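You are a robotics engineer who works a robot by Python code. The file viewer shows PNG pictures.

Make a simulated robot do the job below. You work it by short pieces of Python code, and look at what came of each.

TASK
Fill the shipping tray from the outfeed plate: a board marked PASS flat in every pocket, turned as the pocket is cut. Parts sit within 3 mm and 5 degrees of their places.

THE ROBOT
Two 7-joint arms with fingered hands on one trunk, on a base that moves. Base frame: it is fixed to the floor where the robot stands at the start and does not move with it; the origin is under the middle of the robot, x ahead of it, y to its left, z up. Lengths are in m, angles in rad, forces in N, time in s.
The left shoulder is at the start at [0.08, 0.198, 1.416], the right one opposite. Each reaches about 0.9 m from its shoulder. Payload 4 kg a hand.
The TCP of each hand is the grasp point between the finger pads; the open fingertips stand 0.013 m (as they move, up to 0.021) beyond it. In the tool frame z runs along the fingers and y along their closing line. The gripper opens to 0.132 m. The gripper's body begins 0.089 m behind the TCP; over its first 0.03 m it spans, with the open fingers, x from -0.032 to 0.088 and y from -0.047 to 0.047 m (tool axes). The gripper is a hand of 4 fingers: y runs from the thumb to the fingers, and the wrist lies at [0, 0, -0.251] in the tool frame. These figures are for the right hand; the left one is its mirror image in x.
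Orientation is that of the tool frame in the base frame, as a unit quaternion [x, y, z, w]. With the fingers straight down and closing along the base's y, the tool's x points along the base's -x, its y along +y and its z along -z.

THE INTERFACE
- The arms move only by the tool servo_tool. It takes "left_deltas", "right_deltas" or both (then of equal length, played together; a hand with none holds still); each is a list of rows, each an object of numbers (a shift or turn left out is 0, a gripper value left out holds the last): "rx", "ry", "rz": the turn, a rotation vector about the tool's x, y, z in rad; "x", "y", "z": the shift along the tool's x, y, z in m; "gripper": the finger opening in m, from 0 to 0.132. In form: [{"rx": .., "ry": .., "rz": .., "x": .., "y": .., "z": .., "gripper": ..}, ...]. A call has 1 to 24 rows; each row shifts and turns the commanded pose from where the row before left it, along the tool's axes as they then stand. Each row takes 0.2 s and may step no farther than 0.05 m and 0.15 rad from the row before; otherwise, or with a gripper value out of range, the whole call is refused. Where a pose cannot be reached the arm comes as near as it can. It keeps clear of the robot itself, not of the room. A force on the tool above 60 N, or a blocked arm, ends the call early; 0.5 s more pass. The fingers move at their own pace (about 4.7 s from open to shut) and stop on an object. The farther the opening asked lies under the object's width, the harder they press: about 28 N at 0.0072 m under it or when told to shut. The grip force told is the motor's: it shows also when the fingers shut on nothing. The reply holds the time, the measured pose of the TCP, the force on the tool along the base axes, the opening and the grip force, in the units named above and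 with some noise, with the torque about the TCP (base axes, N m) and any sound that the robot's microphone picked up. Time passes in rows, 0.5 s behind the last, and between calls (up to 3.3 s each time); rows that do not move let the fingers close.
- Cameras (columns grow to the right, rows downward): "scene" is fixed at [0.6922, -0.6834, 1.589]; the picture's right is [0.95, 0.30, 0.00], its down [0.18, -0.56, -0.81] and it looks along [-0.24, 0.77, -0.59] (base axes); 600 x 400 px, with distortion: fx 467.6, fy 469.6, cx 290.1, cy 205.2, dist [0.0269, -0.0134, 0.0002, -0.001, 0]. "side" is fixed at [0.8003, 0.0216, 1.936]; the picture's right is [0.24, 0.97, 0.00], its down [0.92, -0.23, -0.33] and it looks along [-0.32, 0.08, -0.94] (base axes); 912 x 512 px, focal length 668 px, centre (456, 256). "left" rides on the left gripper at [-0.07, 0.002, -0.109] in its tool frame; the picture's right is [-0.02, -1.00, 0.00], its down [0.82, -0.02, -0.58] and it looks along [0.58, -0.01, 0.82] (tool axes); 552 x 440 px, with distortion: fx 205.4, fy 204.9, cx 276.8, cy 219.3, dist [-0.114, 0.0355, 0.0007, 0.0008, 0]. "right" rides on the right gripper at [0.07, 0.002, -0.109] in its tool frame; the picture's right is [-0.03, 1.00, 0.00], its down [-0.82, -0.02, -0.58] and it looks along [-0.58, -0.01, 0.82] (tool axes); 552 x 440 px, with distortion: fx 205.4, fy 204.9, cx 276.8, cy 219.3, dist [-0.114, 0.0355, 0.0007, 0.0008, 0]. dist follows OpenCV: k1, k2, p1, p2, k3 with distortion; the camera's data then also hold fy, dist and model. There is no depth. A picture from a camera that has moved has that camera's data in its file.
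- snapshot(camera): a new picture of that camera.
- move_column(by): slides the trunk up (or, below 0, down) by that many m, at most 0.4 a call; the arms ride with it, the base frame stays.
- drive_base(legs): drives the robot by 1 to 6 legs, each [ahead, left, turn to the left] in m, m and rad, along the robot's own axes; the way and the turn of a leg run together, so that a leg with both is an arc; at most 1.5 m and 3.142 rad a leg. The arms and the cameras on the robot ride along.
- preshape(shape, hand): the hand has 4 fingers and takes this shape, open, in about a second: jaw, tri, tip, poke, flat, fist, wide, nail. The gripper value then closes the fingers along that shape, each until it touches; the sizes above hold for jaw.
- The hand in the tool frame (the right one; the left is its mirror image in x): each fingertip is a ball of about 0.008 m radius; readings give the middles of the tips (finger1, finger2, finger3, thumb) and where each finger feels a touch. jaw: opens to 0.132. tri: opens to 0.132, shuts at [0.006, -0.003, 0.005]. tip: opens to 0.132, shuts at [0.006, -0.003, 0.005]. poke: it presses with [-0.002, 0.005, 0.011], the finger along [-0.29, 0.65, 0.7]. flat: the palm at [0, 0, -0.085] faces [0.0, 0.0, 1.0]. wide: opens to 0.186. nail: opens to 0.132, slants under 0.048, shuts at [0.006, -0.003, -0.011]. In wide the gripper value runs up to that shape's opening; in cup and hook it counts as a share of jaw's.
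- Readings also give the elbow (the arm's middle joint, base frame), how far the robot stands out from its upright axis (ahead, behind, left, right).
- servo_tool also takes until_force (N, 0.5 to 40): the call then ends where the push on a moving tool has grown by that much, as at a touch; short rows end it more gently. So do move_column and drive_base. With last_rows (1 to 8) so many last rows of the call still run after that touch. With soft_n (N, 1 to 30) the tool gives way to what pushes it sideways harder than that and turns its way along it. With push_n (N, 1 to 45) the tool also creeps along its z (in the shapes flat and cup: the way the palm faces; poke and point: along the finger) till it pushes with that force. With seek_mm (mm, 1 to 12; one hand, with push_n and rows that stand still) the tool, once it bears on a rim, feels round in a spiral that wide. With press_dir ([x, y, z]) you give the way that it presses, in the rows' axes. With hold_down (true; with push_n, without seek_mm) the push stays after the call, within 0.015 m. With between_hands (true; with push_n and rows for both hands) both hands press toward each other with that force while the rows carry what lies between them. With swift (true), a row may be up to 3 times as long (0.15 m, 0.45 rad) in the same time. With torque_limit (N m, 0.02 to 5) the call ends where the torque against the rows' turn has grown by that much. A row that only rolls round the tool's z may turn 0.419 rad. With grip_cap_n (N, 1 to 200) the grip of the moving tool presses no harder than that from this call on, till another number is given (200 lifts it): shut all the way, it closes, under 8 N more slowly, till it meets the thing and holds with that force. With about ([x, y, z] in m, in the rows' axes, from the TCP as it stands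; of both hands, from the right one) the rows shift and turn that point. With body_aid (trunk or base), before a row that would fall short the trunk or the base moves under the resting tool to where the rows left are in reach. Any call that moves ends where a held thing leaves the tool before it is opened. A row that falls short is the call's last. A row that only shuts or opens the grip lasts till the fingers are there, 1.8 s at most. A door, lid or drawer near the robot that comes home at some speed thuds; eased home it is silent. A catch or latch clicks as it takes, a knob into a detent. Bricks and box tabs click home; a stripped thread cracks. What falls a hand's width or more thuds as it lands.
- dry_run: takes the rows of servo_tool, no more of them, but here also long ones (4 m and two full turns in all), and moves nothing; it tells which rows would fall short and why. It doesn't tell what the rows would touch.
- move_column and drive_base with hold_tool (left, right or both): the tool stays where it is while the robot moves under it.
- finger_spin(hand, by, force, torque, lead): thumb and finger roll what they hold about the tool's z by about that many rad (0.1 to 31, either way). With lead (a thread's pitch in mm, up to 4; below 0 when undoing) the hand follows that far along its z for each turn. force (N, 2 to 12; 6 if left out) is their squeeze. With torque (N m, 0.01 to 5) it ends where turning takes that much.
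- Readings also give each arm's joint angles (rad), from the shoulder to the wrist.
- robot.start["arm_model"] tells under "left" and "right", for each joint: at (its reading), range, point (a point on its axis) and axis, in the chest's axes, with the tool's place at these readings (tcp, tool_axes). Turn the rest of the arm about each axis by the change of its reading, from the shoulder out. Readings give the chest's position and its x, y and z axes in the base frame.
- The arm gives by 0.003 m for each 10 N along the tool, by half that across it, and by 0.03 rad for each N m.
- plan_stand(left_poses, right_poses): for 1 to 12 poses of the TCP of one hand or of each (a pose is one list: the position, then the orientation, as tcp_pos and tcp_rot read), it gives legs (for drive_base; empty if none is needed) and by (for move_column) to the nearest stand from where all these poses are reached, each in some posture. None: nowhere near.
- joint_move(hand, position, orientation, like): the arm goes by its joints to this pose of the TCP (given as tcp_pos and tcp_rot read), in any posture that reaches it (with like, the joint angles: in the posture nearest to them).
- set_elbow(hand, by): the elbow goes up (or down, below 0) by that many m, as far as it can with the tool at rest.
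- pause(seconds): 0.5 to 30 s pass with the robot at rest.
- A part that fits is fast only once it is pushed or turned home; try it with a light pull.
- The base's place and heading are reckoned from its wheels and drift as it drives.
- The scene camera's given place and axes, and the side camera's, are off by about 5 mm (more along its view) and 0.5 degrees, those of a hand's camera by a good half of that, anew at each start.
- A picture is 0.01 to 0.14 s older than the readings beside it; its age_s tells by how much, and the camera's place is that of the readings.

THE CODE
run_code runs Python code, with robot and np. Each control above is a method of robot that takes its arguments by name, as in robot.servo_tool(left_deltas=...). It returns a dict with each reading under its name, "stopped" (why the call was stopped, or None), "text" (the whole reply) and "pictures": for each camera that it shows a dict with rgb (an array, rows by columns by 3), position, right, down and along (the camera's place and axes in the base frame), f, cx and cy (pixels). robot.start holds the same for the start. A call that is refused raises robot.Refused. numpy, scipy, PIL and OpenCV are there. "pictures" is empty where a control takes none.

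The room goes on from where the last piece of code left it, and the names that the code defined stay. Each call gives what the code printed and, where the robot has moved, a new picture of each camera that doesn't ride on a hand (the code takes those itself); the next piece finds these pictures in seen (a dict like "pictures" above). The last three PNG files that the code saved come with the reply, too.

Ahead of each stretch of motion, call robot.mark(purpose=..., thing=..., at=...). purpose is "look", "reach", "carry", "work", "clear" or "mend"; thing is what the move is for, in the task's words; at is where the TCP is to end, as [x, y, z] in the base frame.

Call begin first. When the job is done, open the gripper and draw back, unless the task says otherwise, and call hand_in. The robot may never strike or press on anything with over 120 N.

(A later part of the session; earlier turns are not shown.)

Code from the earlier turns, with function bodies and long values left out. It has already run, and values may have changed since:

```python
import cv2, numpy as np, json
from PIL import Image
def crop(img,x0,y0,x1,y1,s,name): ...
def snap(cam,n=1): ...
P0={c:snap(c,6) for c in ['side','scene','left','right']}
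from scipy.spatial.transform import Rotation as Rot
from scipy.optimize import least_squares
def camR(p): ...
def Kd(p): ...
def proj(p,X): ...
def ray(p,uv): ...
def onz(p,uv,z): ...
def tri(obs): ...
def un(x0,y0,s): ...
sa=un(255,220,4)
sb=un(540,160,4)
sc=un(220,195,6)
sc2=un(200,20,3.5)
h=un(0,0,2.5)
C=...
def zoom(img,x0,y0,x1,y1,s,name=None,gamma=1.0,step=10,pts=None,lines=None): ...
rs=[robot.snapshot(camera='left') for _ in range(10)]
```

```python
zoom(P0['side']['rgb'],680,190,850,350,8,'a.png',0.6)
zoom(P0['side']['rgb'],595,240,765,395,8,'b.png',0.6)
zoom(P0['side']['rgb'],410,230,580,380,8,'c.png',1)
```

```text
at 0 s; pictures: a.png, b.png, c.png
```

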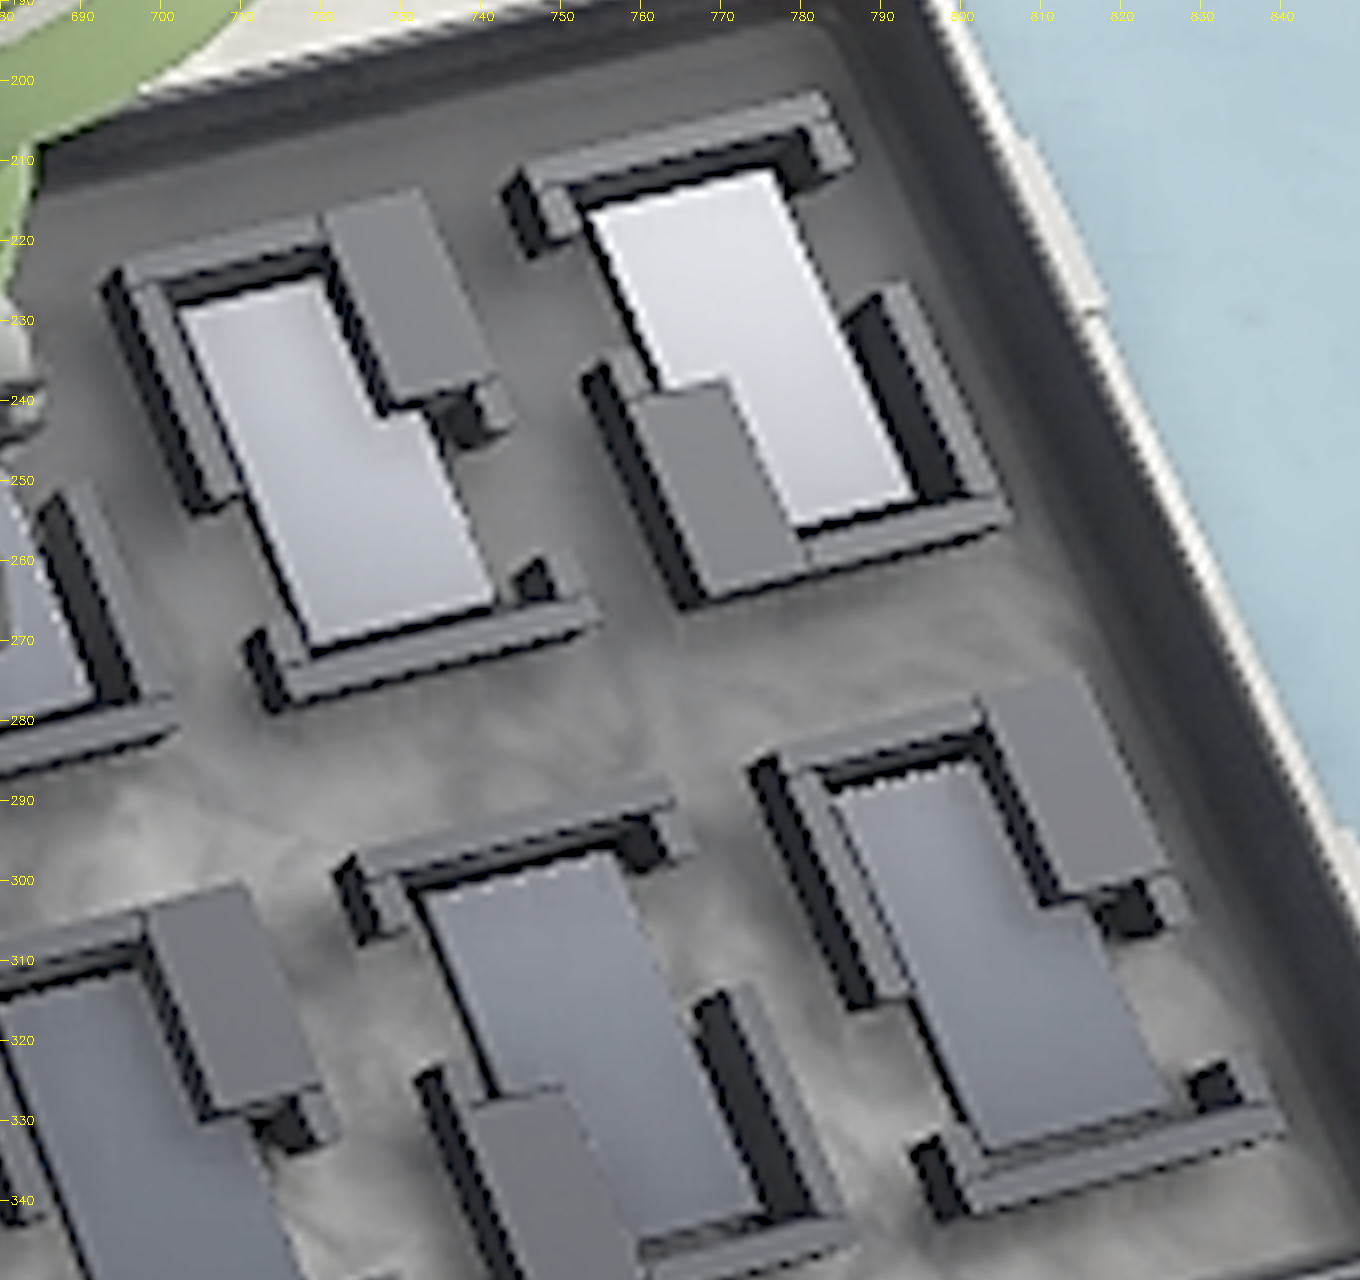

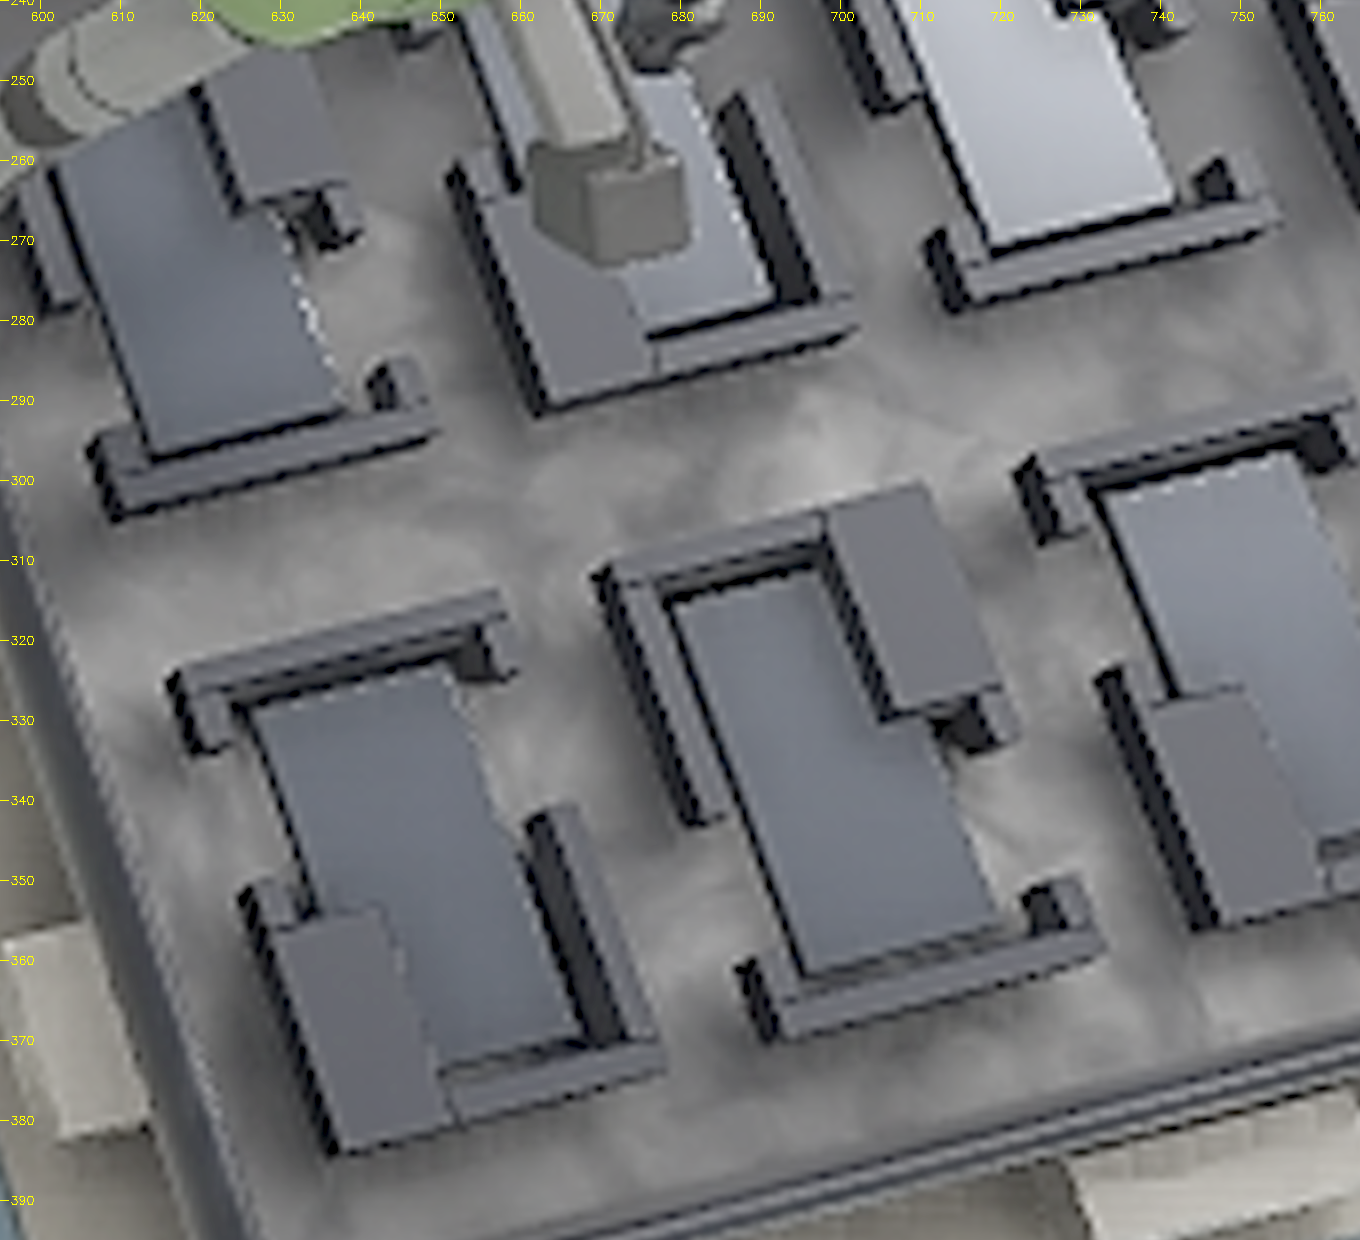

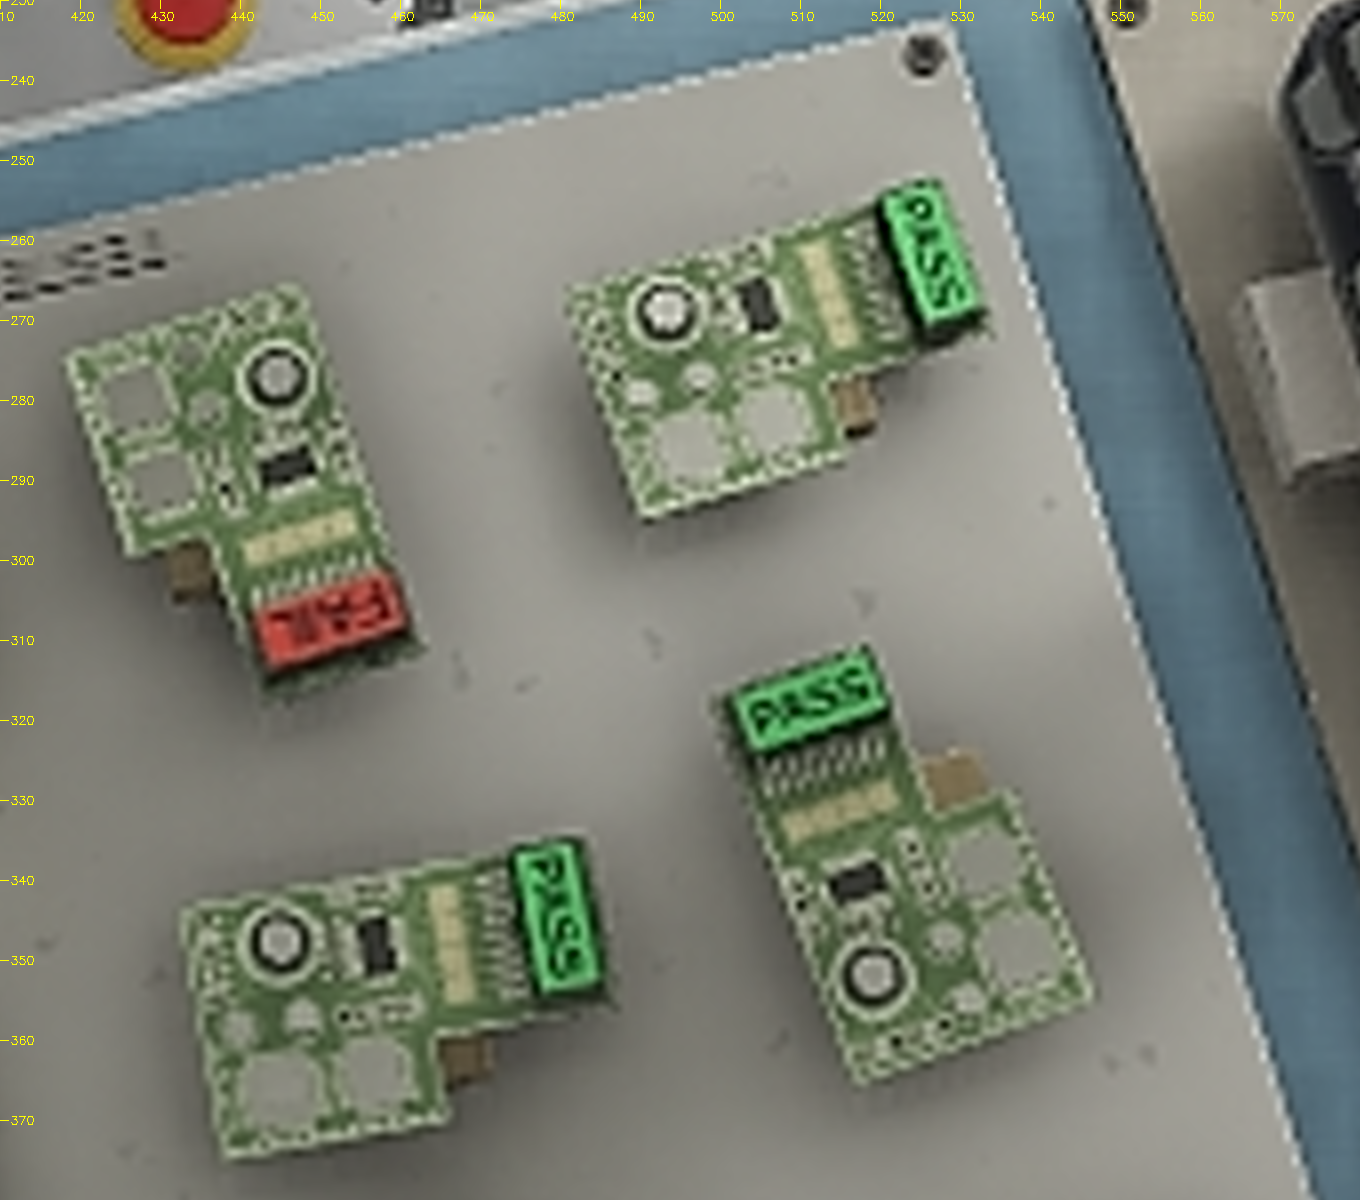

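```python
def zz(x0,y0,s): return lambda u,v:np.array([x0+u/s,y0+v/s])
VIEWS={c:dict(P0[c],cam=c) for c in P0}
PAR={};PRI={}
def addp(n,v,s=None):
    PAR[n]=float(v)
    if s is not None: PRI[n]=(float(v),s)
for c,(sp,sr) in dict(side=(.004,.007),scene=(.004,.007),left=(.002,.004),right=(.002,.004)).items():
    for i in range(3): addp(f'{c}_t{i}',0,sp*(1.6 if i==2 else 1)); addp(f'{c}_r{i}',0,sr)
def corr(p,q=None):
    q=q or PAR; c=p['cam']; R=camR(p)
    o=dict(p); t=np.array([q[f'{c}_t{i}'] for i in range(3)]); r=np.array([q[f'{c}_r{i}'] for i in range(3)])
    if 'id' in p and f"{p['id']}_t0" in q:
        t=t+np.array([q[f"{p['id']}_t{i}"] for i in range(3)]); r=r+np.array([q[f"{p['id']}_r{i}"] for i in range(3)])
    o['position']=p['position']+R@t; R2=R@Rot.from_rotvec(r).as_matrix()
    o['right'],o['down'],o['along']=R2.T
    return o
for n,v in dict(tx=.6,ty=.5,tyaw=0,pdx=.135,pdy=.09,U=.05,V=.035,Ui=.043,Vi=.028,pun=.005,pvn=-.01,s0=-.033,s1=-.003,zw=.885,zp=.877,zf=.87,PU=.038,PV=.02,zs=.864,
   L=.04,W=.025,un=.005,vn=-.008,cu=-.022,cv=.015,ch=.005,lu=.033,lv=.008,lh=.012,zb=.88).items(): addp(n,v,1.0)
def Rz(a): return Rot.from_euler('z',a).as_matrix()
def pocket(i,j,q=None):
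    q=q or PAR
    c=np.array([q['tx'],q['ty'],0])+Rz(q['tyaw'])@np.array([(i-.5)*q['pdx'],(j-1.5)*q['pdy'],0])
    return c, q['tyaw']+(np.pi if (i+j)%2==0 else 0)
def pk(i,j,expr):
    code=compile(expr,'','eval')
    def f(q):
        c,a=pocket(i,j,q); return c+Rz(a)@np.array(eval(code,{},q))
    return f
def bpose(b,q=None):
    q=q or PAR
    return np.array([q[b+'x'],q[b+'y'],q['zb']+q.get(b+'z',0)]),Rot.from_euler('ZYX',[q[b+'a'],q.get(b+'p',0),q.get(b+'r',0)]).as_matrix()
BP=dict(A='-L,W,0',B='-L,-W,0',C='un,-W,0',D='un,vn,0',E='L,vn,0',F='L,W,0',cap='cu,cv,ch',lab='lu,lv,lh')
def bd(b,n):
    code=compile(BP[n],'','eval')
    def f(q):
        c,R=bpose(b,q); return c+R@np.array(eval(code,{},q))
    return f
OBS=[]
for k,v in C.items():
    X,_=tri([(P0[c],uv) for c,uv in v.items()]); addp(k+'x',X[0]); addp(k+'y',X[1])
    for c,uv in v.items(): OBS.append((c,(lambda q,k=k:np.array([q[k+'x'],q[k+'y'],q['zs']])),uv,k))
la=zz(120,70,7); z1=zz(680,190,8); z2=zz(595,240,8); z3=zz(410,230,8); lc=zz(410,0,8); st=zz(310,120,10)
def po(view,i,j,f,lst):
    for e,u,v in lst: OBS.append((view,pk(i,j,e),f(u,v),f'p{i}{j} {e}'))
po('left',0,0,la,[('-U,-V,zw',773,130),('-U,V,zw',1305,135),('U,V,zw',1247,836),('U,-V,zw',826,828),('pun,pvn,zw',961,562),('-Ui,-Vi,zw',820,190),('-Ui,Vi,zw',1254,198),('Ui,Vi,zw',1211,797),('Ui,pvn,zw',968,793),('s0,-V,zw',782,270),('s0,-Vi,zw',824,270),('s1,-V,zw',800,484),('s1,-Vi,zw',841,484),('s0,Vi,zw',1251,280),('s0,V,zw',1297,280),('s1,Vi,zw',1230,490),('s1,V,zw',1274,490),('-PU,-PV,zp',898,224),('-PU,PV,zp',1198,228),('PU,PV,zp',1172,745)])
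po('left',0,1,la,[('U,V,zw',82,143),('U,-V,zw',584,130),('-U,-V,zw',679,824),('pun,pvn,zw',473,478),('PU,PV,zp',230,232),('-PU,-PV,zp',601,738),('s1,Vi,zw',237,557),('s1,Vi,zf',312,515),('s0,-V,zw',669,727),('s0,-V,zf',688,697),('s0,-Vi,zw',628,727),('Ui,Vi,zw',138,200)])
po('left',0,2,h,[('-U,-V,zw',78,224),('-U,V,zw',269,227),('pun,pvn,zw',222,378),('-PU,-PV,zp',168,262),('-PU,PV,zp',264,263)])
po('left',1,0,h,[('-U,V,zw',568,110),('-U,-V,zw',778,113),('-PU,PV,zp',606,70),('-PU,-PV,zp',733,72)])
po('left',1,1,h,[('U,V,zw',492,108),('U,-V,zw',296,107)])
po('side',0,3,z1,[('-U,-V,zw',522,166),('-U,V,zw',820,90),('U,V,zw',1014,520),('U,-V,zw',706,599),('pun,pvn,zw',726,378),('-PU,-PV,zp',585,211),('-PU,PV,zp',770,167),('PU,PV,zp',918,498),('U,-V,zf',679,611)])
po('side',0,2,z1,[('U,V,zw',120,266),('U,-V,zw',416,188),('-U,-V,zw',603,620),('-U,V,zw',291,702),('PU,PV,zp',176,310),('-PU,PV,zp',312,648),('-PU,-PV,zp',497,601)])
po('side',1,3,z1,[('U,V,zw',774,752),('U,-V,zw',1080,668),('-U,-V,zw',1288,1130),('-U,V,zw',972,1214),('pun,pvn,zw',1064,896)])
po('side',1,0,z2,[('-U,-V,zw',181,668),('-U,V,zw',497,588),('U,V,zw',667,1069),('U,-V,zw',343,1153),('pun,pvn,zw',383,908),('-PU,PV,zp',447,667)])
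po('side',1,1,z2,[('U,V,zw',611,562),('U,-V,zw',922,481),('-U,-V,zw',1108,953),('-U,V,zw',785,1038),('pun,pvn,zw',897,712)])
po('side',0,0,z2,[('-U,V,zw',124,513),('-U,-V,zw',439,429)])
po('side',0,1,z2,[('U,-V,zw',549,405),('U,V,zw',860,322)])
po('scene',0,0,st,[('U,V,zw',188,645),('-U,V,zw',556,710)])
po('scene',1,0,st,[('-U,-V,zw',686,733),('U,-V,zw',1072,800)])
po('scene',1,1,st,[('U,V,zw',738,550),('-U,V,zw',1100,608),('U,V,zf',736,586),('-U,V,zf',1095,643)])
po('scene',1,3,st,[('U,V,zw',826,238),('-U,V,zw',1154,286)])
def bo(view,b,f,**kw):
    for n,(u,v) in kw.items(): OBS.append((view,bd(b,n),f(u,v),f'{b} {n}'))
YAW0=dict(b00=190,b01=-90,b02=0,b03=90,b10=-90,b11=0,b12=90,b13=180,b21=90,b22=180,b23=-90)
for b,a in YAW0.items():
    addp(b+'x',.49+.11*int(b[1])); addp(b+'y',-.15+.11*int(b[2])); addp(b+'a',np.radians(a))
addp('b22z',0,.02);addp('b22p',0.2,1);addp('b22r',0,.05)
bo('left','b13',lc,A=(1030,27),B=(381,173),C=(198,711),D=(335,708),E=(219,1030),cap=(738,362),lab=(450,960))
bo('side','b13',z3,A=(856,1087),B=(1097,998),C=(1013,788),D=(933,815),F=(710,696),cap=(872,974),lab=(810,700))
bo('side','b12',z3,A=(180,908),B=(224,1162),C=(453,1122),D=(437,1038),E=(618,1006),cap=(281,941),lab=(556,917))
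bo('side','b03',z3,A=(563,287),B=(643,522),C=(856,457),D=(828,380),E=(996,330),cap=(665,312),lab=(930,254))
bo('side','b02',z3,A=(297,281),B=(63,356),C=(129,558),D=(208,537),E=(262,700),F=(428,652),cap=(277,377),lab=(329,620))
bo('side','b00',sa,A=(148,529),B=(279,516),C=(272,404),cap=(173,480),lab=(181,340))
bo('side','b01',sa,A=(603,376),B=(570,258),C=(463,287),cap=(549,361),lab=(412,380))
bo('side','b10',sa,A=(363,705),B=(328,581),C=(217,615),cap=(307,693),lab=(161,718))
bo('side','b11',sa,A=(582,507),B=(453,528),C=(468,643),cap=(560,558),lab=(565,695))
bo('side','b21',sa,A=(490,861),B=(533,993),C=(648,955),cap=(544,871),lab=(686,835))
bo('side','b22',sa,A=(846,879),B=(978,838),C=(944,732),cap=(860,822),lab=(835,682))
bo('side','b23',sa,A=(1258,790),B=(1234,659),C=(1119,677),cap=(1207,770),lab=(1066,774))
bo('scene','b00',sc,A=(411,912),B=(479,785),C=(351,748),F=(167,820),cap=(368,857),lab=(220,768))
bo('scene','b10',sc,A=(743,805),B=(585,778),C=(555,897),cap=(700,842),lab=(651,967))
bo('scene','b11',sc,A=(650,546),B=(604,657),C=(733,690),cap=(689,575),lab=(845,614))
bo('scene','b21',sc,A=(982,776),B=(1149,803),C=(1146,686),cap=(1018,730),lab=(1047,586))
bo('scene','b22',sc,A=(1159,486),B=(1166,388),C=(1041,397),F=(922,502),cap=(1104,461),lab=(950,447))
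bo('scene','b12',sc,A=(705,455),B=(846,490),cap=(745,415),lab=(806,311))
bo('scene','b13',sc,A=(943,279),B=(951,191),cap=(896,243),lab=(760,198))
bo('scene','b01',sc,A=(519,467),B=(381,446),cap=(480,498),lab=(421,593))
bo('scene','b03',sc,cap=(538,180),lab=(583,87))
bo('right','b01',h,B=(1303,410),C=(1231,413),cap=(1238,469),lab=(1176,469))
bo('right','b00',h,lab=(1076,413))
bo('right','b22',h,lab=(1218,625),cap=(1191,677))
bo('left','b03',h,B=(1136,411),C=(1043,409))
bo('left','b02',h,lab=(1311,406),cap=(1206,502),A=(1170,529),C=(1316,452))
def solve(free=None,obs=None,sig=0.5,verbose=True):
    obs=obs or OBS
    names=free or list(PAR)
    byv={}
    for o in obs: byv.setdefault(o[0],[]).append(o)
    def res(x):
        q=dict(PAR); q.update(zip(names,x)); r=[]
        for v,os_ in byv.items():
            r.append(((proj(corr(VIEWS[v],q),np.array([o[1](q) for o in os_]))-np.array([o[2] for o in os_]))/sig).ravel())
        r.append([(q[n]-PRI[n][0])/PRI[n][1] for n in names if n in PRI])
        return np.concatenate(r)
    s=least_squares(res,[PAR[n] for n in names],loss='soft_l1',f_scale=2,x_scale=0.01)
    PAR.update(zip(names,s.x)); sd=np.sqrt(np.diag(np.linalg.pinv(s.jac.T@s.jac)))
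    if verbose:
        for v,os_ in byv.items():
            e=proj(corr(VIEWS[v]),np.array([o[1](PAR) for o in os_]))-np.array([o[2] for o in os_])
            print(v,'rms',np.sqrt((e**2).mean()).round(2),[(o[3],x.round(1)) for o,x in zip(os_,e) if np.abs(x).max()>1.2])
    return dict(zip(names,sd))
sd=solve()
print('; '.join(f'{n} {PAR[n]:.4f}±{sd[n]:.4f}' for n in PAR))
```

```text
side rms 0.28 []
scene rms 0.36 [('b00 C', array([-0.4, -1.3])), ('b01 A', array([0.5, 1.2]))]
right rms 0.32 []
left rms 0.67 [('p00 -PU,-PV,zp', array([-1.7, -0.3])), ('p01 s1,Vi,zf', array([-3.7,  1.9])), ('p02 pun,pvn,zw', array([1.7, 0.4])), ('p02 -PU,-PV,zp', array([-2. , -0.3])), ('p10 -PU,PV,zp', array([ 1.3, -0.3])), ('p10 -PU,-PV,zp', array([ 1.2, -0.2])), ('p11 U,-V,zw', array([-1.8,  0.7]))]
side_t0 -0.0018±0.0029; side_r0 -0.0018±0.0025; side_t1 -0.0011±0.0028; side_r1 0.0041±0.0025; side_t2 -0.0003±0.0035; side_r2 -0.0008±0.0022; scene_t0 0.0039±0.0026; scene_r0 -0.0074±0.0020; scene_t1 0.0033±0.0025; scene_r1 0.0018±0.0023; scene_t2 -0.0099±0.0037; scene_r2 -0.0023±0.0023; left_t0 0.0003±0.0018; left_r0 -0.0002±0.0025; left_t1 0.0003±0.0017; left_r1 -0.0075±0.0021; left_t2 0.0014±0.0020; left_r2 -0.0000±0.0022; right_t0 0.0015±0.0020; right_r0 0.0049±0.0031; right_t1 -0.0001±0.0017; right_r1 0.0000±0.0022; right_t2 -0.0012±0.0021; right_r2 -0.0023±0.0026; tx 0.6041±0.0020; ty 0.5099±0.0023; tyaw 0.0012±0.0024; pdx 0.1340±0.0005; pdy 0.0923±0.0004; U 0.0501±0.0002; V 0.0340±0.0002; Ui 0.0433±0.0003; Vi 0.0281±0.0002; pun 0.0059±0.0003; pvn -0.0111±0.0003; s0 -0.0331±0.0002; s1 -0.0048±0.0002; zw 0.8836±0.0022; zp 0.8748±0.0022; zf 0.8693±0.0024; PU 0.0385±0.0002; PV 0.0210±0.0002; zs 0.8551±0.0022; L 0.0419±0.0002; W 0.0260±0.0001; un 0.0042±0.0002; vn -0.0090±0.0003; cu -0.0230±0.0002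; cv 0.0153±0.0002; ch 0.0031±0.0003; lu 0.0323±0.0003; lv 0.0086±0.0003; lh 0.0115±0.0004; zb 0.8706±0.0021; s1x 0.4318±0.0018; s1y -0.2036±0.0018; s2x 0.4324±0.0019; s2y 0.2413±0.0018; s3x 0.7765±0.0020; s3y 0.2418±0.0019; s4x 0.7757±0.0020; s4y -0.2039±0.0019; t1x 0.4324±0.0019; t1y 0.2871±0.0019; t2x 0.7760±0.0021; t2y 0.2876±0.0020; t3x 0.7766±0.0026; t3y 0.7316±0.0034; b00x 0.4983±0.0017; b00y -0.1499±0.0017; b00a 3.0108±0.0082; b01x 0.4939±0.0016; b01y -0.0335±0.0016; b01a -1.5346±0.0085; b02x 0.4985±0.0016; b02y 0.0735±0.0016; b02a 0.0655±0.0076; b03x 0.4938±0.0017; b03y 0.1932±0.0017; b03a 1.6248±0.0087; b10x 0.6026±0.0017; b10y -0.1550±0.0017; b10a -1.5017±0.0086; b11x 0.6098±0.0017; b11y -0.0396±0.0016; b11a -0.0645±0.0095; b12x 0.6067±0.0017; b12y 0.0810±0.0016; b12a 1.5064±0.0084; b13x 0.6014±0.0017; b13y 0.1856±0.0016; b13a 3.2308±0.0048; b21x 0.7177±0.0018; b21y -0.0307±0.0016; b21a 1.6749±0.0087; b22x 0.6963±0.0018; b22y 0.0812±0.0016; b22a 3.1791±0.0112; b23x 0.7135±0.0018; b23y 0.1817±0.0017; b23a -1.6660±0.0108; b22z 0.0006±0.0007; b22p 0.3612±0.0157; b22r -0.0018±0.0232
at 0 s; pictures: none, as the robot has not moved
```

```python
AM=robot.start['arm_model']['left']
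q0=np.array(AM['at']); RNG=np.array(AM['range'])
def fk(q,am=AM,pts=False):
    R=np.eye(3);t=np.zeros(3);P=[]
    for i in range(7):
        a=np.array(am['axis'][i]);a/=np.linalg.norm(a);p=np.array(am['point'][i])
        P.append(R@p+t)
        Ri=Rot.from_rotvec(a*(q[i]-am['at'][i])).as_matrix()
        t=t+R@(p-Ri@p);R=R@Ri
    T=np.array(am['tool_axes']).T
    if pts: return np.array(P)
    return R@np.array(am['tcp'])+t,R@T
print(fk(q0))
RD=np.diag([-1.,1,-1])
def Rpsi(psi): return Rz(psi)@RD   # psi: direction in which the left camera stands out
def ik(pos,R,chest,qi):
    def res(q):
        p,Rq=fk(q); return np.r_[(p+chest-pos)*10,Rot.from_matrix(R.T@Rq).as_rotvec(),0.002*(q-qi)]
    s=least_squares(res,np.clip(qi,RNG[:,0]+1e-3,RNG[:,1]-1e-3),bounds=(np.r_[RNG[:6,0],-20],np.r_[RNG[:6,1],20]))
    return s.x,np.linalg.norm(s.fun[:6])
GU=-0.019
PASS=['b00','b01','b03','b10','b12','b13','b21','b22']
T={}
for b in PASS:
    c,R=bpose(b); T[b]=c+R@[GU,0,0.005]
for i in range(2):
    for j in range(4):
        c,a=pocket(i,j); T[f'p{i}{j}']=c+Rz(a)@[GU,0,PAR['zp']+.006]
for chest in [np.array([.15,.08,1.316]),np.array([.18,.08,1.316]),np.array([.15,.08,1.266])]:
    print(chest)
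    for k,v in T.items():
        q,e=ik(v,Rpsi(0),chest,q0); w=v+[0,0,.251]-chest-[.0768,.1975,0]
        print(k,v.round(3),q.round(2),round(e,4),np.linalg.norm(w).round(3))
print(robot.plan_stand(left_poses=[list(T[k])+[0,1,0,0] for k in ['b00','b10','b21','b22','b03','p00','p03','p13','p11']]))
print(onz(corr(VIEWS['side']),[[252,286],[900,134]],0.852))
print(tri([(corr(VIEWS['side']),np.array([433.,231])),(corr(VIEWS['right']),h(1078,15)),(corr(VIEWS['scene']),np.array([203.,359]))]))
```

```text
(array([ 0.5186,  0.3609, -0.4273]), array([[-1.    ,  0.0004,  0.0044],
       [ 0.0004,  1.    ,  0.0013],
       [-0.0043,  0.0013, -1.    ]]))
[0.15  0.08  1.316]
b00 [ 0.517 -0.152  0.876] [-0.98  0.61 -0.02  1.32  0.96 -2.47  3.51] 0.0 0.552
b01 [ 0.493 -0.015  0.876] [-0.83 -0.04  0.55  1.53  1.24 -2.8   3.64] 0.0 0.438
b03 [0.495 0.174 0.876] [-0.37 -0.49  0.75  1.79  1.3  -2.86  3.24] 0.0 0.344
b10 [ 0.601 -0.136  0.876] [-0.84  0.78 -0.1   1.12  0.83 -2.28  3.23] 0.0 0.589
b12 [0.606 0.062 0.876] [-0.52  0.22  0.26  1.56  1.23 -2.79  3.32] 0.0 0.475
b13 [0.62  0.187 0.876] [-0.23  0.05  0.41  1.59  1.3  -2.86  3.09] 0.0 0.446
b21 [ 0.72  -0.05   0.876] [-0.59  0.96 -0.15  0.87  0.7  -2.07  2.85] 0.0 0.621
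b22 [0.712 0.082 0.883] [-0.38  0.64 -0.04  1.33  0.97 -2.49  2.93] 0.0 0.554
p00 [0.556 0.371 0.881] [ 0.28 -0.3   0.75  1.61  1.3  -2.86  2.59] 0.0 0.389
p01 [0.518 0.464 0.881] [ 0.57 -0.29  0.74  1.6   1.3  -2.86  2.3 ] 0.0 0.392
p02 [0.556 0.556 0.881] [ 0.7   0.21  0.28  1.57  1.3  -2.86  2.16] 0.0 0.469
p03 [0.518 0.648 0.881] [ 0.91  0.48 -0.05  1.59  1.18 -2.74  1.85] 0.0 0.506
p10 [0.652 0.372 0.881] [ 0.22  0.24  0.23  1.59  1.3  -2.86  2.65] 0.0 0.473
p11 [0.69  0.464 0.881] [ 0.38  0.56 -0.05  1.45  1.06 -2.59  2.25] 0.0 0.532
p12 [0.652 0.556 0.881] [ 0.58  0.6  -0.07  1.42  1.02 -2.55  2.01] 0.0 0.541
p13 [0.69  0.648 0.881] [ 0.68  0.98 -0.16  0.87  0.7  -2.08  1.6 ] 0.0 0.621
[0.18  0.08  1.316]
b00 [ 0.517 -0.152  0.876] [-1.03  0.53  0.03  1.39  1.01 -2.54  3.61] 0.0 0.537
b01 [ 0.493 -0.015  0.876] [-0.89 -0.15  0.64  1.55  1.24 -2.8   3.7 ] 0.0 0.421
b03 [0.495 0.174 0.876] [-0.41 -0.57  0.74  1.89  1.3  -2.86  3.28] 0.0 0.321
b10 [ 0.601 -0.136  0.876] [-0.88  0.69 -0.06  1.23  0.89 -2.38  3.34] 0.0 0.571
b12 [0.606 0.062 0.876] [-0.55  0.07  0.43  1.56  1.26 -2.82  3.39] 0.0 0.452
b13 [0.62  0.187 0.876] [-0.24 -0.11  0.57  1.6   1.3  -2.86  3.11] 0.0 0.42
b21 [ 0.72  -0.05   0.876] [-0.62  0.83 -0.11  1.07  0.79 -2.23  2.98] 0.0 0.598
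b22 [0.712 0.082 0.883] [-0.41  0.52  0.01  1.44  1.08 -2.62  3.05] 0.0 0.528
p00 [0.556 0.371 0.881] [ 0.3  -0.42  0.8   1.68  1.3  -2.86  2.56] 0.0 0.364
p01 [0.518 0.464 0.881] [ 0.62 -0.39  0.79  1.66  1.3  -2.86  2.25] 0.0 0.37
p02 [0.556 0.556 0.881] [ 0.75  0.05  0.47  1.54  1.3  -2.86  2.12] 0.0 0.448
p03 [0.518 0.648 0.881] [ 0.96  0.42 -0.03  1.66  1.27 -2.84  1.89] 0.0 0.489
p10 [0.652 0.372 0.881] [ 0.23  0.03  0.48  1.54  1.3  -2.86  2.63] 0.0 0.446
p11 [0.69  0.464 0.881] [ 0.41  0.46 -0.01  1.57  1.18 -2.73  2.34] 0.0 0.506
p12 [0.652 0.556 0.881] [ 0.61  0.51 -0.04  1.53  1.12 -2.67  2.08] 0.0 0.517
p13 [0.69  0.648 0.881] [ 0.71  0.85 -0.13  1.06  0.8  -2.23  1.66] 0.0 0.599
[0.15  0.08  1.266]
b00 [ 0.517 -0.152  0.876] [-0.98  0.53  0.24  1.25  1.17 -2.72  3.72] 0.0 0.537
b01 [ 0.493 -0.015  0.876] [-0.83 -0.24  1.07  1.23  1.28 -2.84  3.68] 0.0 0.419
b03 [0.495 0.174 0.876] [-0.37 -0.75  1.27  1.54  1.3  -2.86  3.24] 0.0 0.319
b10 [ 0.601 -0.136  0.876] [-0.84  0.78 -0.02  1.18  1.   -2.52  3.41] 0.0 0.575
b12 [0.606 0.062 0.876] [-0.52 -0.01  0.86  1.21  1.3  -2.86  3.39] 0.0 0.457
b13 [0.62  0.187 0.876] [-0.23 -0.19  1.02  1.23  1.3  -2.86  3.09] 0.0 0.427
b21 [ 0.72  -0.05   0.876] [-0.59  0.95 -0.11  0.98  0.84 -2.3   3.  ] 0.0 0.608
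b22 [0.712 0.082 0.883] [-0.38  0.6   0.14  1.3   1.22 -2.78  3.18] 0.0 0.54
p00 [0.556 0.371 0.881] [ 0.28 -0.52  1.26  1.32  1.3  -2.86  2.59] 0.0 0.368
p01 [0.518 0.464 0.881] [ 0.57 -0.5   1.25  1.31  1.3  -2.86  2.3 ] 0.0 0.371
p02 [0.556 0.556 0.881] [ 0.7  -0.05  0.93  1.17  1.3  -2.86  2.16] 0.0 0.452
p03 [0.518 0.648 0.881] [ 0.91  0.2   0.66  1.2   1.29 -2.86  1.96] 0.0 0.49
p10 [0.652 0.372 0.881] [ 0.22 -0.02  0.91  1.17  1.3  -2.86  2.65] 0.0 0.456
p11 [0.69  0.464 0.881] [ 0.38  0.42  0.37  1.27  1.3  -2.86  2.48] 0.0 0.517
p12 [0.652 0.556 0.881] [ 0.58  0.51  0.23  1.32  1.3  -2.86  2.29] 0.0 0.526
p13 [0.69  0.648 0.881] [ 0.68  0.98 -0.13  0.98  0.85 -2.31  1.74] 0.0 0.608
{'stopped': None, 'text': 'legs: [[0.225, 0.075, 0.0], [0.0, 0.0, -0.262]]\nby: -0.1', 'legs': [[0.225, 0.075, 0.0], [0.0, 0.0, -0.262]], 'by': -0.1, 'pictures': {}}
[[ 0.4041 -0.2312  0.852 ]
 [ 0.4039  0.9663  0.852 ]]
(array([0.1455, 0.1271, 0.2519]), [array([-0.2, -1.7]), array([-1. ,  1.1]), array([0.8, 0. ])])
at 0 s; pictures: scene, side
```

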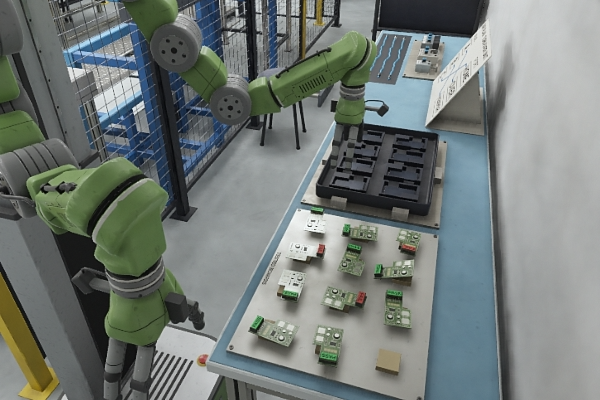

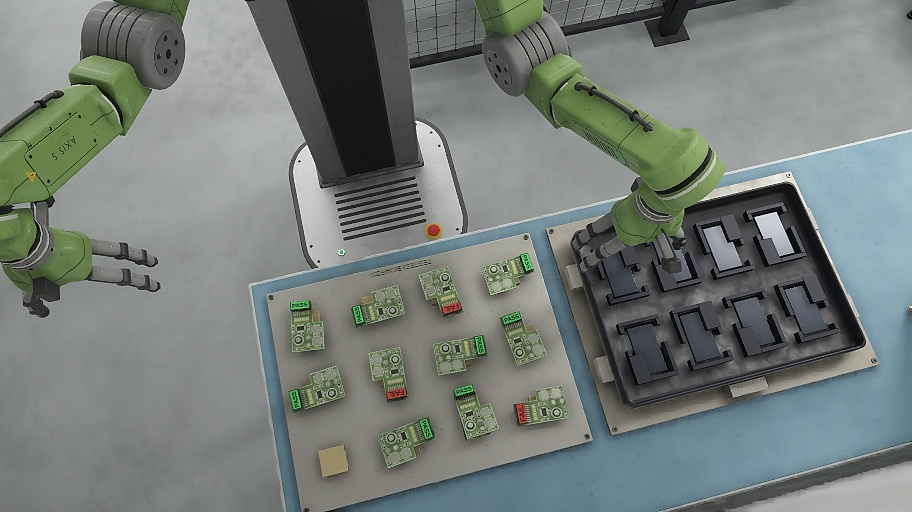

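```python
def pose(r,hand='left'):
    return np.array(r[hand+'_tcp_pos'],float),Rot.from_quat(r[hand+'_tcp_rot']).as_matrix()
def ball(p,X,rad=0.008):
    d=X-p['position'];d/=np.linalg.norm(d);a=np.cross(d,[0.3,0.5,0.8]);a/=np.linalg.norm(a);b=np.cross(d,a)
    t=np.linspace(0,2*np.pi,40); return proj(p,X+rad*(np.outer(np.cos(t),a)+np.outer(np.sin(t),b)))
p0,R0=pose(robot.start)
v=VIEWS['left']
print(R0.T@(v['position']-p0),R0.T@camR(v))
tips=np.array([[sx*.018,sy*.074,.005] for sx in(-1,1) for sy in (-1,1)])
zoom(v['rgb'],90,140,460,290,4,'a.png',0.6,lines=[ball(corr(v),p0+R0@t) for t in tips])
print(onz(corr(VIEWS['right']),[h(783,248),h(770,443)],0.0))
print(onz(corr(VIEWS['side']),[[800,484],[900,458]],0.852))
```

```text
[-0.0719  0.0029 -0.1086] [[-0.0259  0.816   0.5774]
 [-0.9997 -0.0198 -0.0169]
 [-0.0023 -0.5777  0.8163]]
[[ 0.4338 -0.2061  0.    ]
 [ 0.8657 -0.2097  0.    ]]
[[0.9245 0.5391 0.852 ]
 [0.9271 0.7062 0.852 ]]
at 0 s; pictures: a.png
```

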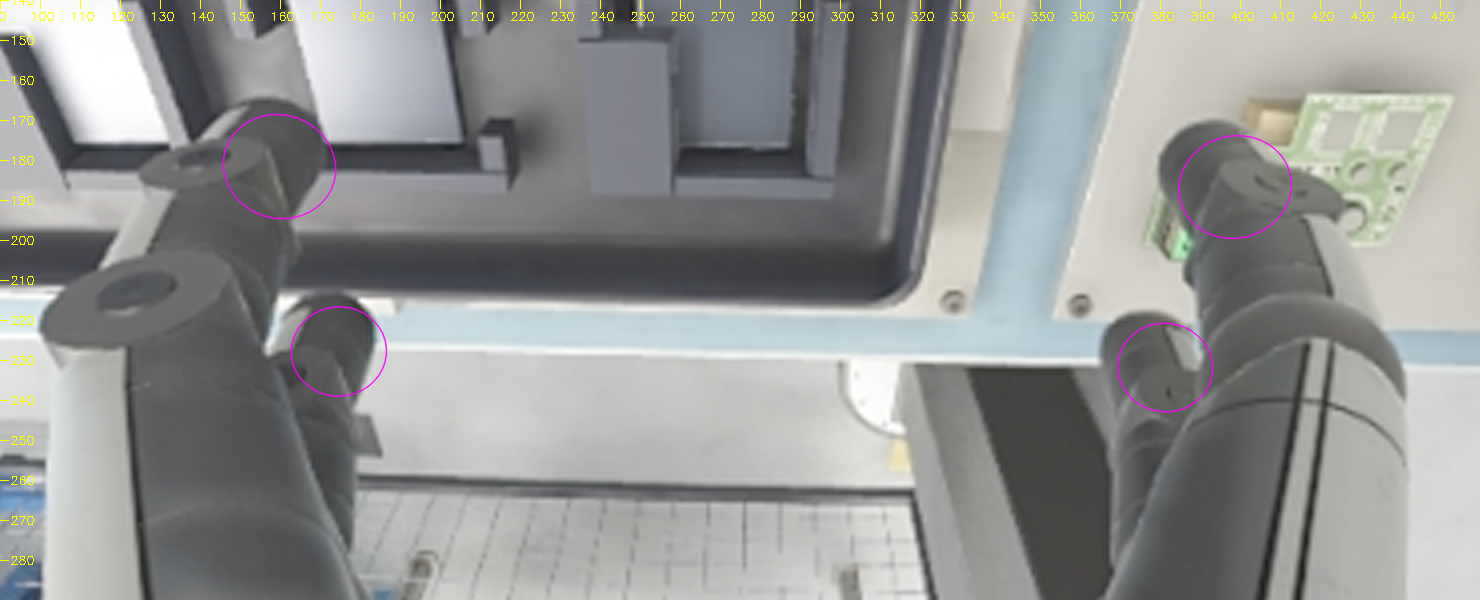

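```python
LOG=[]
def show(r,keys=('time_s','left_tcp_pos','left_tcp_rot','left_wrist_force','left_ft_torque','left_width','left_grip_force','left_fingertips','left_joint angles','left_elbow','chest position')):
    print('stopped',r['stopped'],'|',' | '.join(f"{k.replace('left_','')}: {r[k]}" for k in r if k in keys or 'touch' in k or 'sound' in k))
robot.mark(purpose='reach',thing='boards marked PASS on the outfeed plate',at=[0.5225,0.36,0.986])
r=robot.drive_base(legs=[[0.170,0.128,-0.26]],hold_tool='left')
print(r['text']); LOG.append(r)
v=snap('left',4); v['cam']='left'; V1=v
p,R=pose(r); print(R.T@(v['position']-p),R.T@camR(v))
zoom(v['rgb'],0,0,552,300,2.5,'a.png',0.8,step=50)
```

```text
time_s: 4.5
left_tcp_pos: [0.5193, 0.3633, 0.9881]
left_tcp_rot: [-0.001, 1.0, -0.001, 0.001]
left_wrist_force: [-0.5, 0.9, -0.4]
left_ft_torque: [0.01, -0.01, 0.01]
left_width: 0.132
left_grip_force: 0.0
left_shape: jaw
left_fingertips: [[-0.0186, 0.0742, 0.0047], [0.0175, 0.0737, 0.0058], [0.0184, -0.074, 0.0053], [-0.0188, -0.0743, 0.005]]
left_joint angles: [0.593, -0.651, 0.887, 1.822, 1.285, -2.845, 2.482]
left_elbow: [0.2515, 0.2601, 1.1296]
right_tcp_pos: [0.487, -0.3801, 1.0651]
right_tcp_rot: [0.109, 0.994, -0.001, -0.001]
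right_wrist_force: [-1.0, -0.2, -0.4]
right_ft_torque: [0.0, 0.0, 0.03]
right_width: 0.1316
right_grip_force: 0.1
right_shape: jaw
right_fingertips: [[0.0183, 0.074, 0.0044], [-0.018, 0.0735, 0.0056], [-0.0185, -0.0745, 0.0047], [0.018, -0.0737, 0.0045]]
right_joint angles: [0.51, -0.351, 1.44, 0.949, 1.925, 2.775, -0.155]
right_elbow: [0.2712, -0.1894, 1.2119]
trunk travel left (down, up): [-0.826, 0.014]
robot x, y, heading: [0.1587, 0.096, -0.224]
stands out: [0.479, 0.275, 0.429, 0.474]
chest position: [0.1559, 0.0946, 1.4165]
chest axes: [[0.976, -0.2179, -0.001], [0.2179, 0.976, 0.0003], [0.0009, -0.0006, 1.0]]
cut short: leg 1
[-0.0711  0.0016 -0.1076] [[-0.0248  0.8151  0.5788]
 [-0.9997 -0.0209 -0.0134]
 [ 0.0011 -0.5789  0.8154]]
at 4 s; pictures: scene, side, a.png
```

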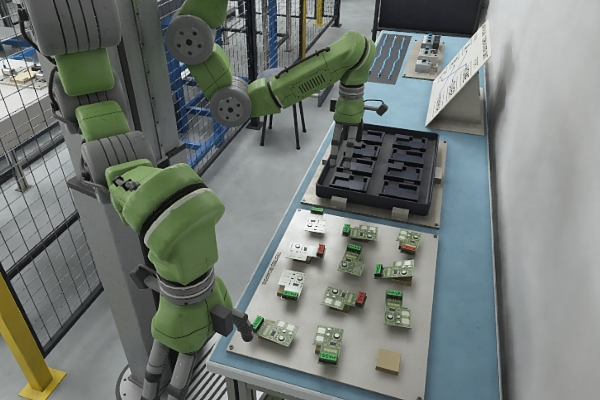

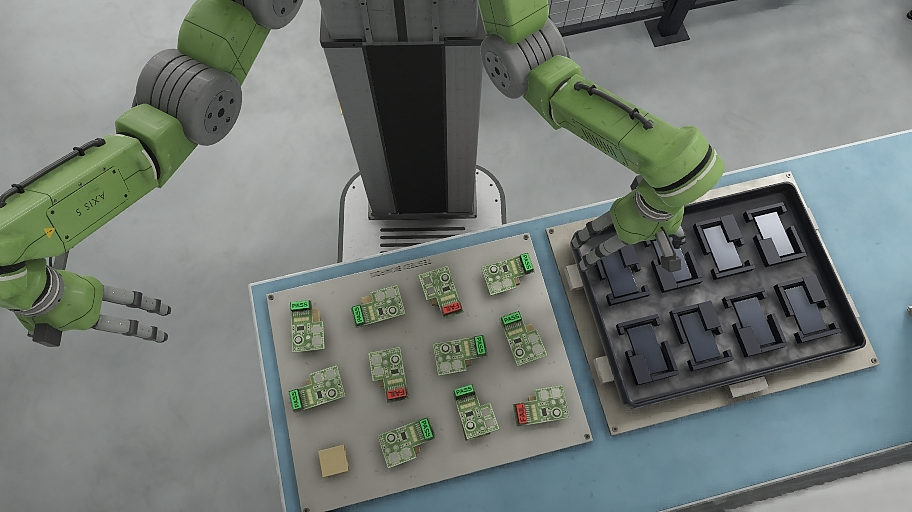

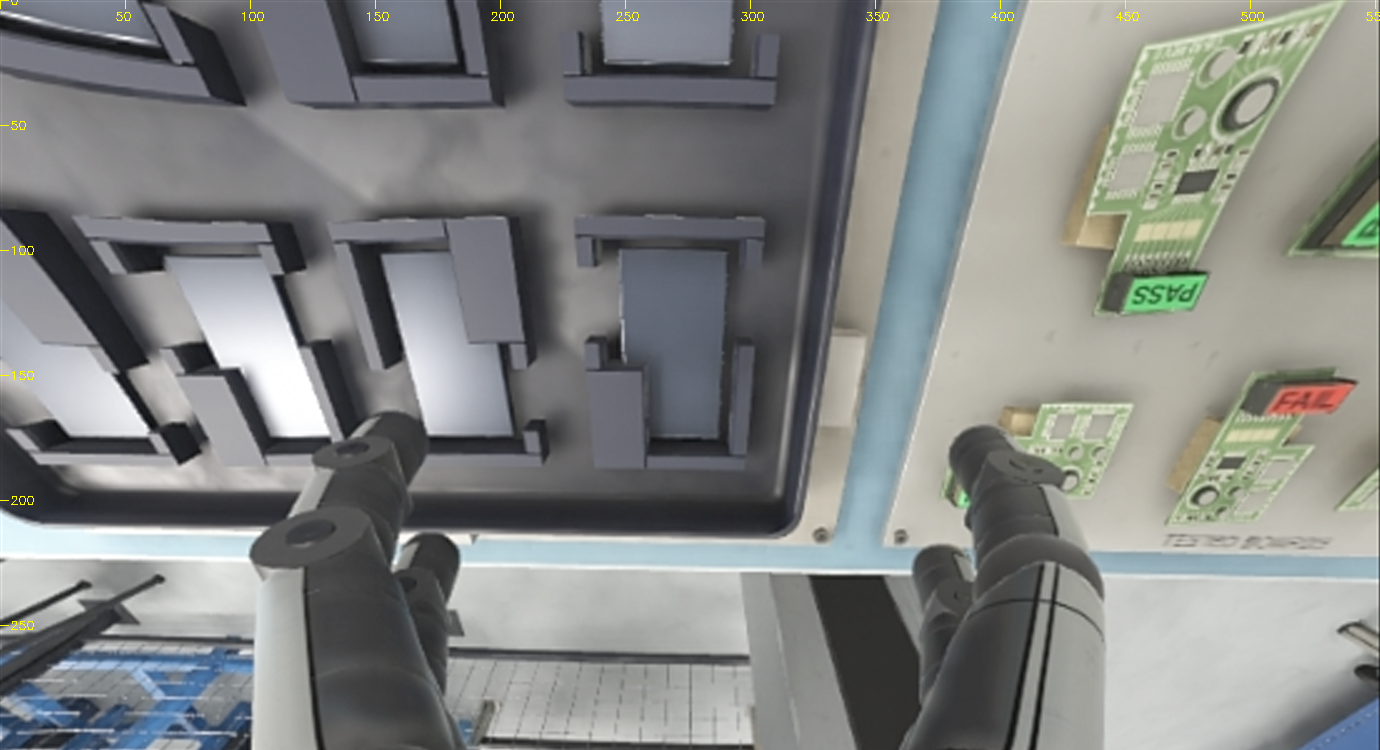

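```python
robot.mark(purpose='reach',thing='first board marked PASS',at=[float(x) for x in T['b03']])
r=robot.preshape(shape='tip',hand='left'); LOG.append(r)
print(r['text'])
v=snap('left',4); v['cam']='left'; V2=v
p,R=pose(r); print(R.T@(v['position']-p),R.T@camR(v)); print(V1['position'],V2['position'],V1['along'],V2['along'],V1['right'],V2['right'])
zoom(v['rgb'],0,0,552,400,2.5,'a.png',0.8,step=50,lines=[ball(corr(v),p+R@np.array(t)) for t in r['left_fingertips']])
s=snap('scene',4); zoom(s['rgb'],300,70,420,200,8,'b.png',0.7)
s=snap('side',4); zoom(s['rgb'],550,170,720,300,8,'c.png',0.7)
```

```text
time_s: 5.4
left_tcp_pos: [0.5195, 0.3632, 0.9879]
left_tcp_rot: [-0.001, 1.0, -0.001, 0.001]
left_wrist_force: [0.1, -0.1, 0.6]
left_ft_torque: [-0.01, 0.0, 0.01]
left_width: 0.132
left_grip_force: 0.1
left_shape: tip
left_fingertips: [[-0.0186, 0.0742, 0.0047], [0.0175, 0.0737, 0.0058], [0.0184, -0.074, 0.0053], [-0.0188, -0.0743, 0.005]]
left_joint angles: [0.593, -0.649, 0.887, 1.82, 1.285, -2.845, 2.482]
left_elbow: [0.2515, 0.2601, 1.1296]
right_tcp_pos: [0.4873, -0.3801, 1.065]
right_tcp_rot: [0.109, 0.994, -0.001, -0.001]
right_wrist_force: [-0.6, -1.0, -0.3]
right_ft_torque: [0.01, 0.0, 0.0]
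right_width: 0.1316
right_grip_force: 0.0
right_shape: jaw
right_fingertips: [[0.0183, 0.074, 0.0044], [-0.018, 0.0735, 0.0056], [-0.0185, -0.0745, 0.0047], [0.018, -0.0737, 0.0045]]
right_joint angles: [0.51, -0.351, 1.438, 0.949, 1.925, 2.775, -0.154]
right_elbow: [0.2712, -0.1894, 1.2119]
trunk travel left (down, up): [-0.826, 0.014]
robot x, y, heading: [0.1586, 0.0959, -0.224]
stands out: [0.48, 0.275, 0.429, 0.474]
chest position: [0.1562, 0.0946, 1.4164]
chest axes: [[0.976, -0.2178, -0.0012], [0.2178, 0.976, 0.0003], [0.0011, -0.0005, 1.0]]
[-0.0712  0.0016 -0.1076] [[-0.0245  0.8149  0.5791]
 [-0.9997 -0.0206 -0.0133]
 [ 0.0011 -0.5792  0.8152]]
[0.5902 0.3653 1.0958] [0.5905 0.3652 1.0956] [-0.5771 -0.0162 -0.8165] [-0.5775 -0.016  -0.8163] [ 0.0268 -0.9996  0.0009] [ 0.0265 -0.9996  0.001 ]
at 5 s; pictures: scene, side, a.png, b.png, c.png
```

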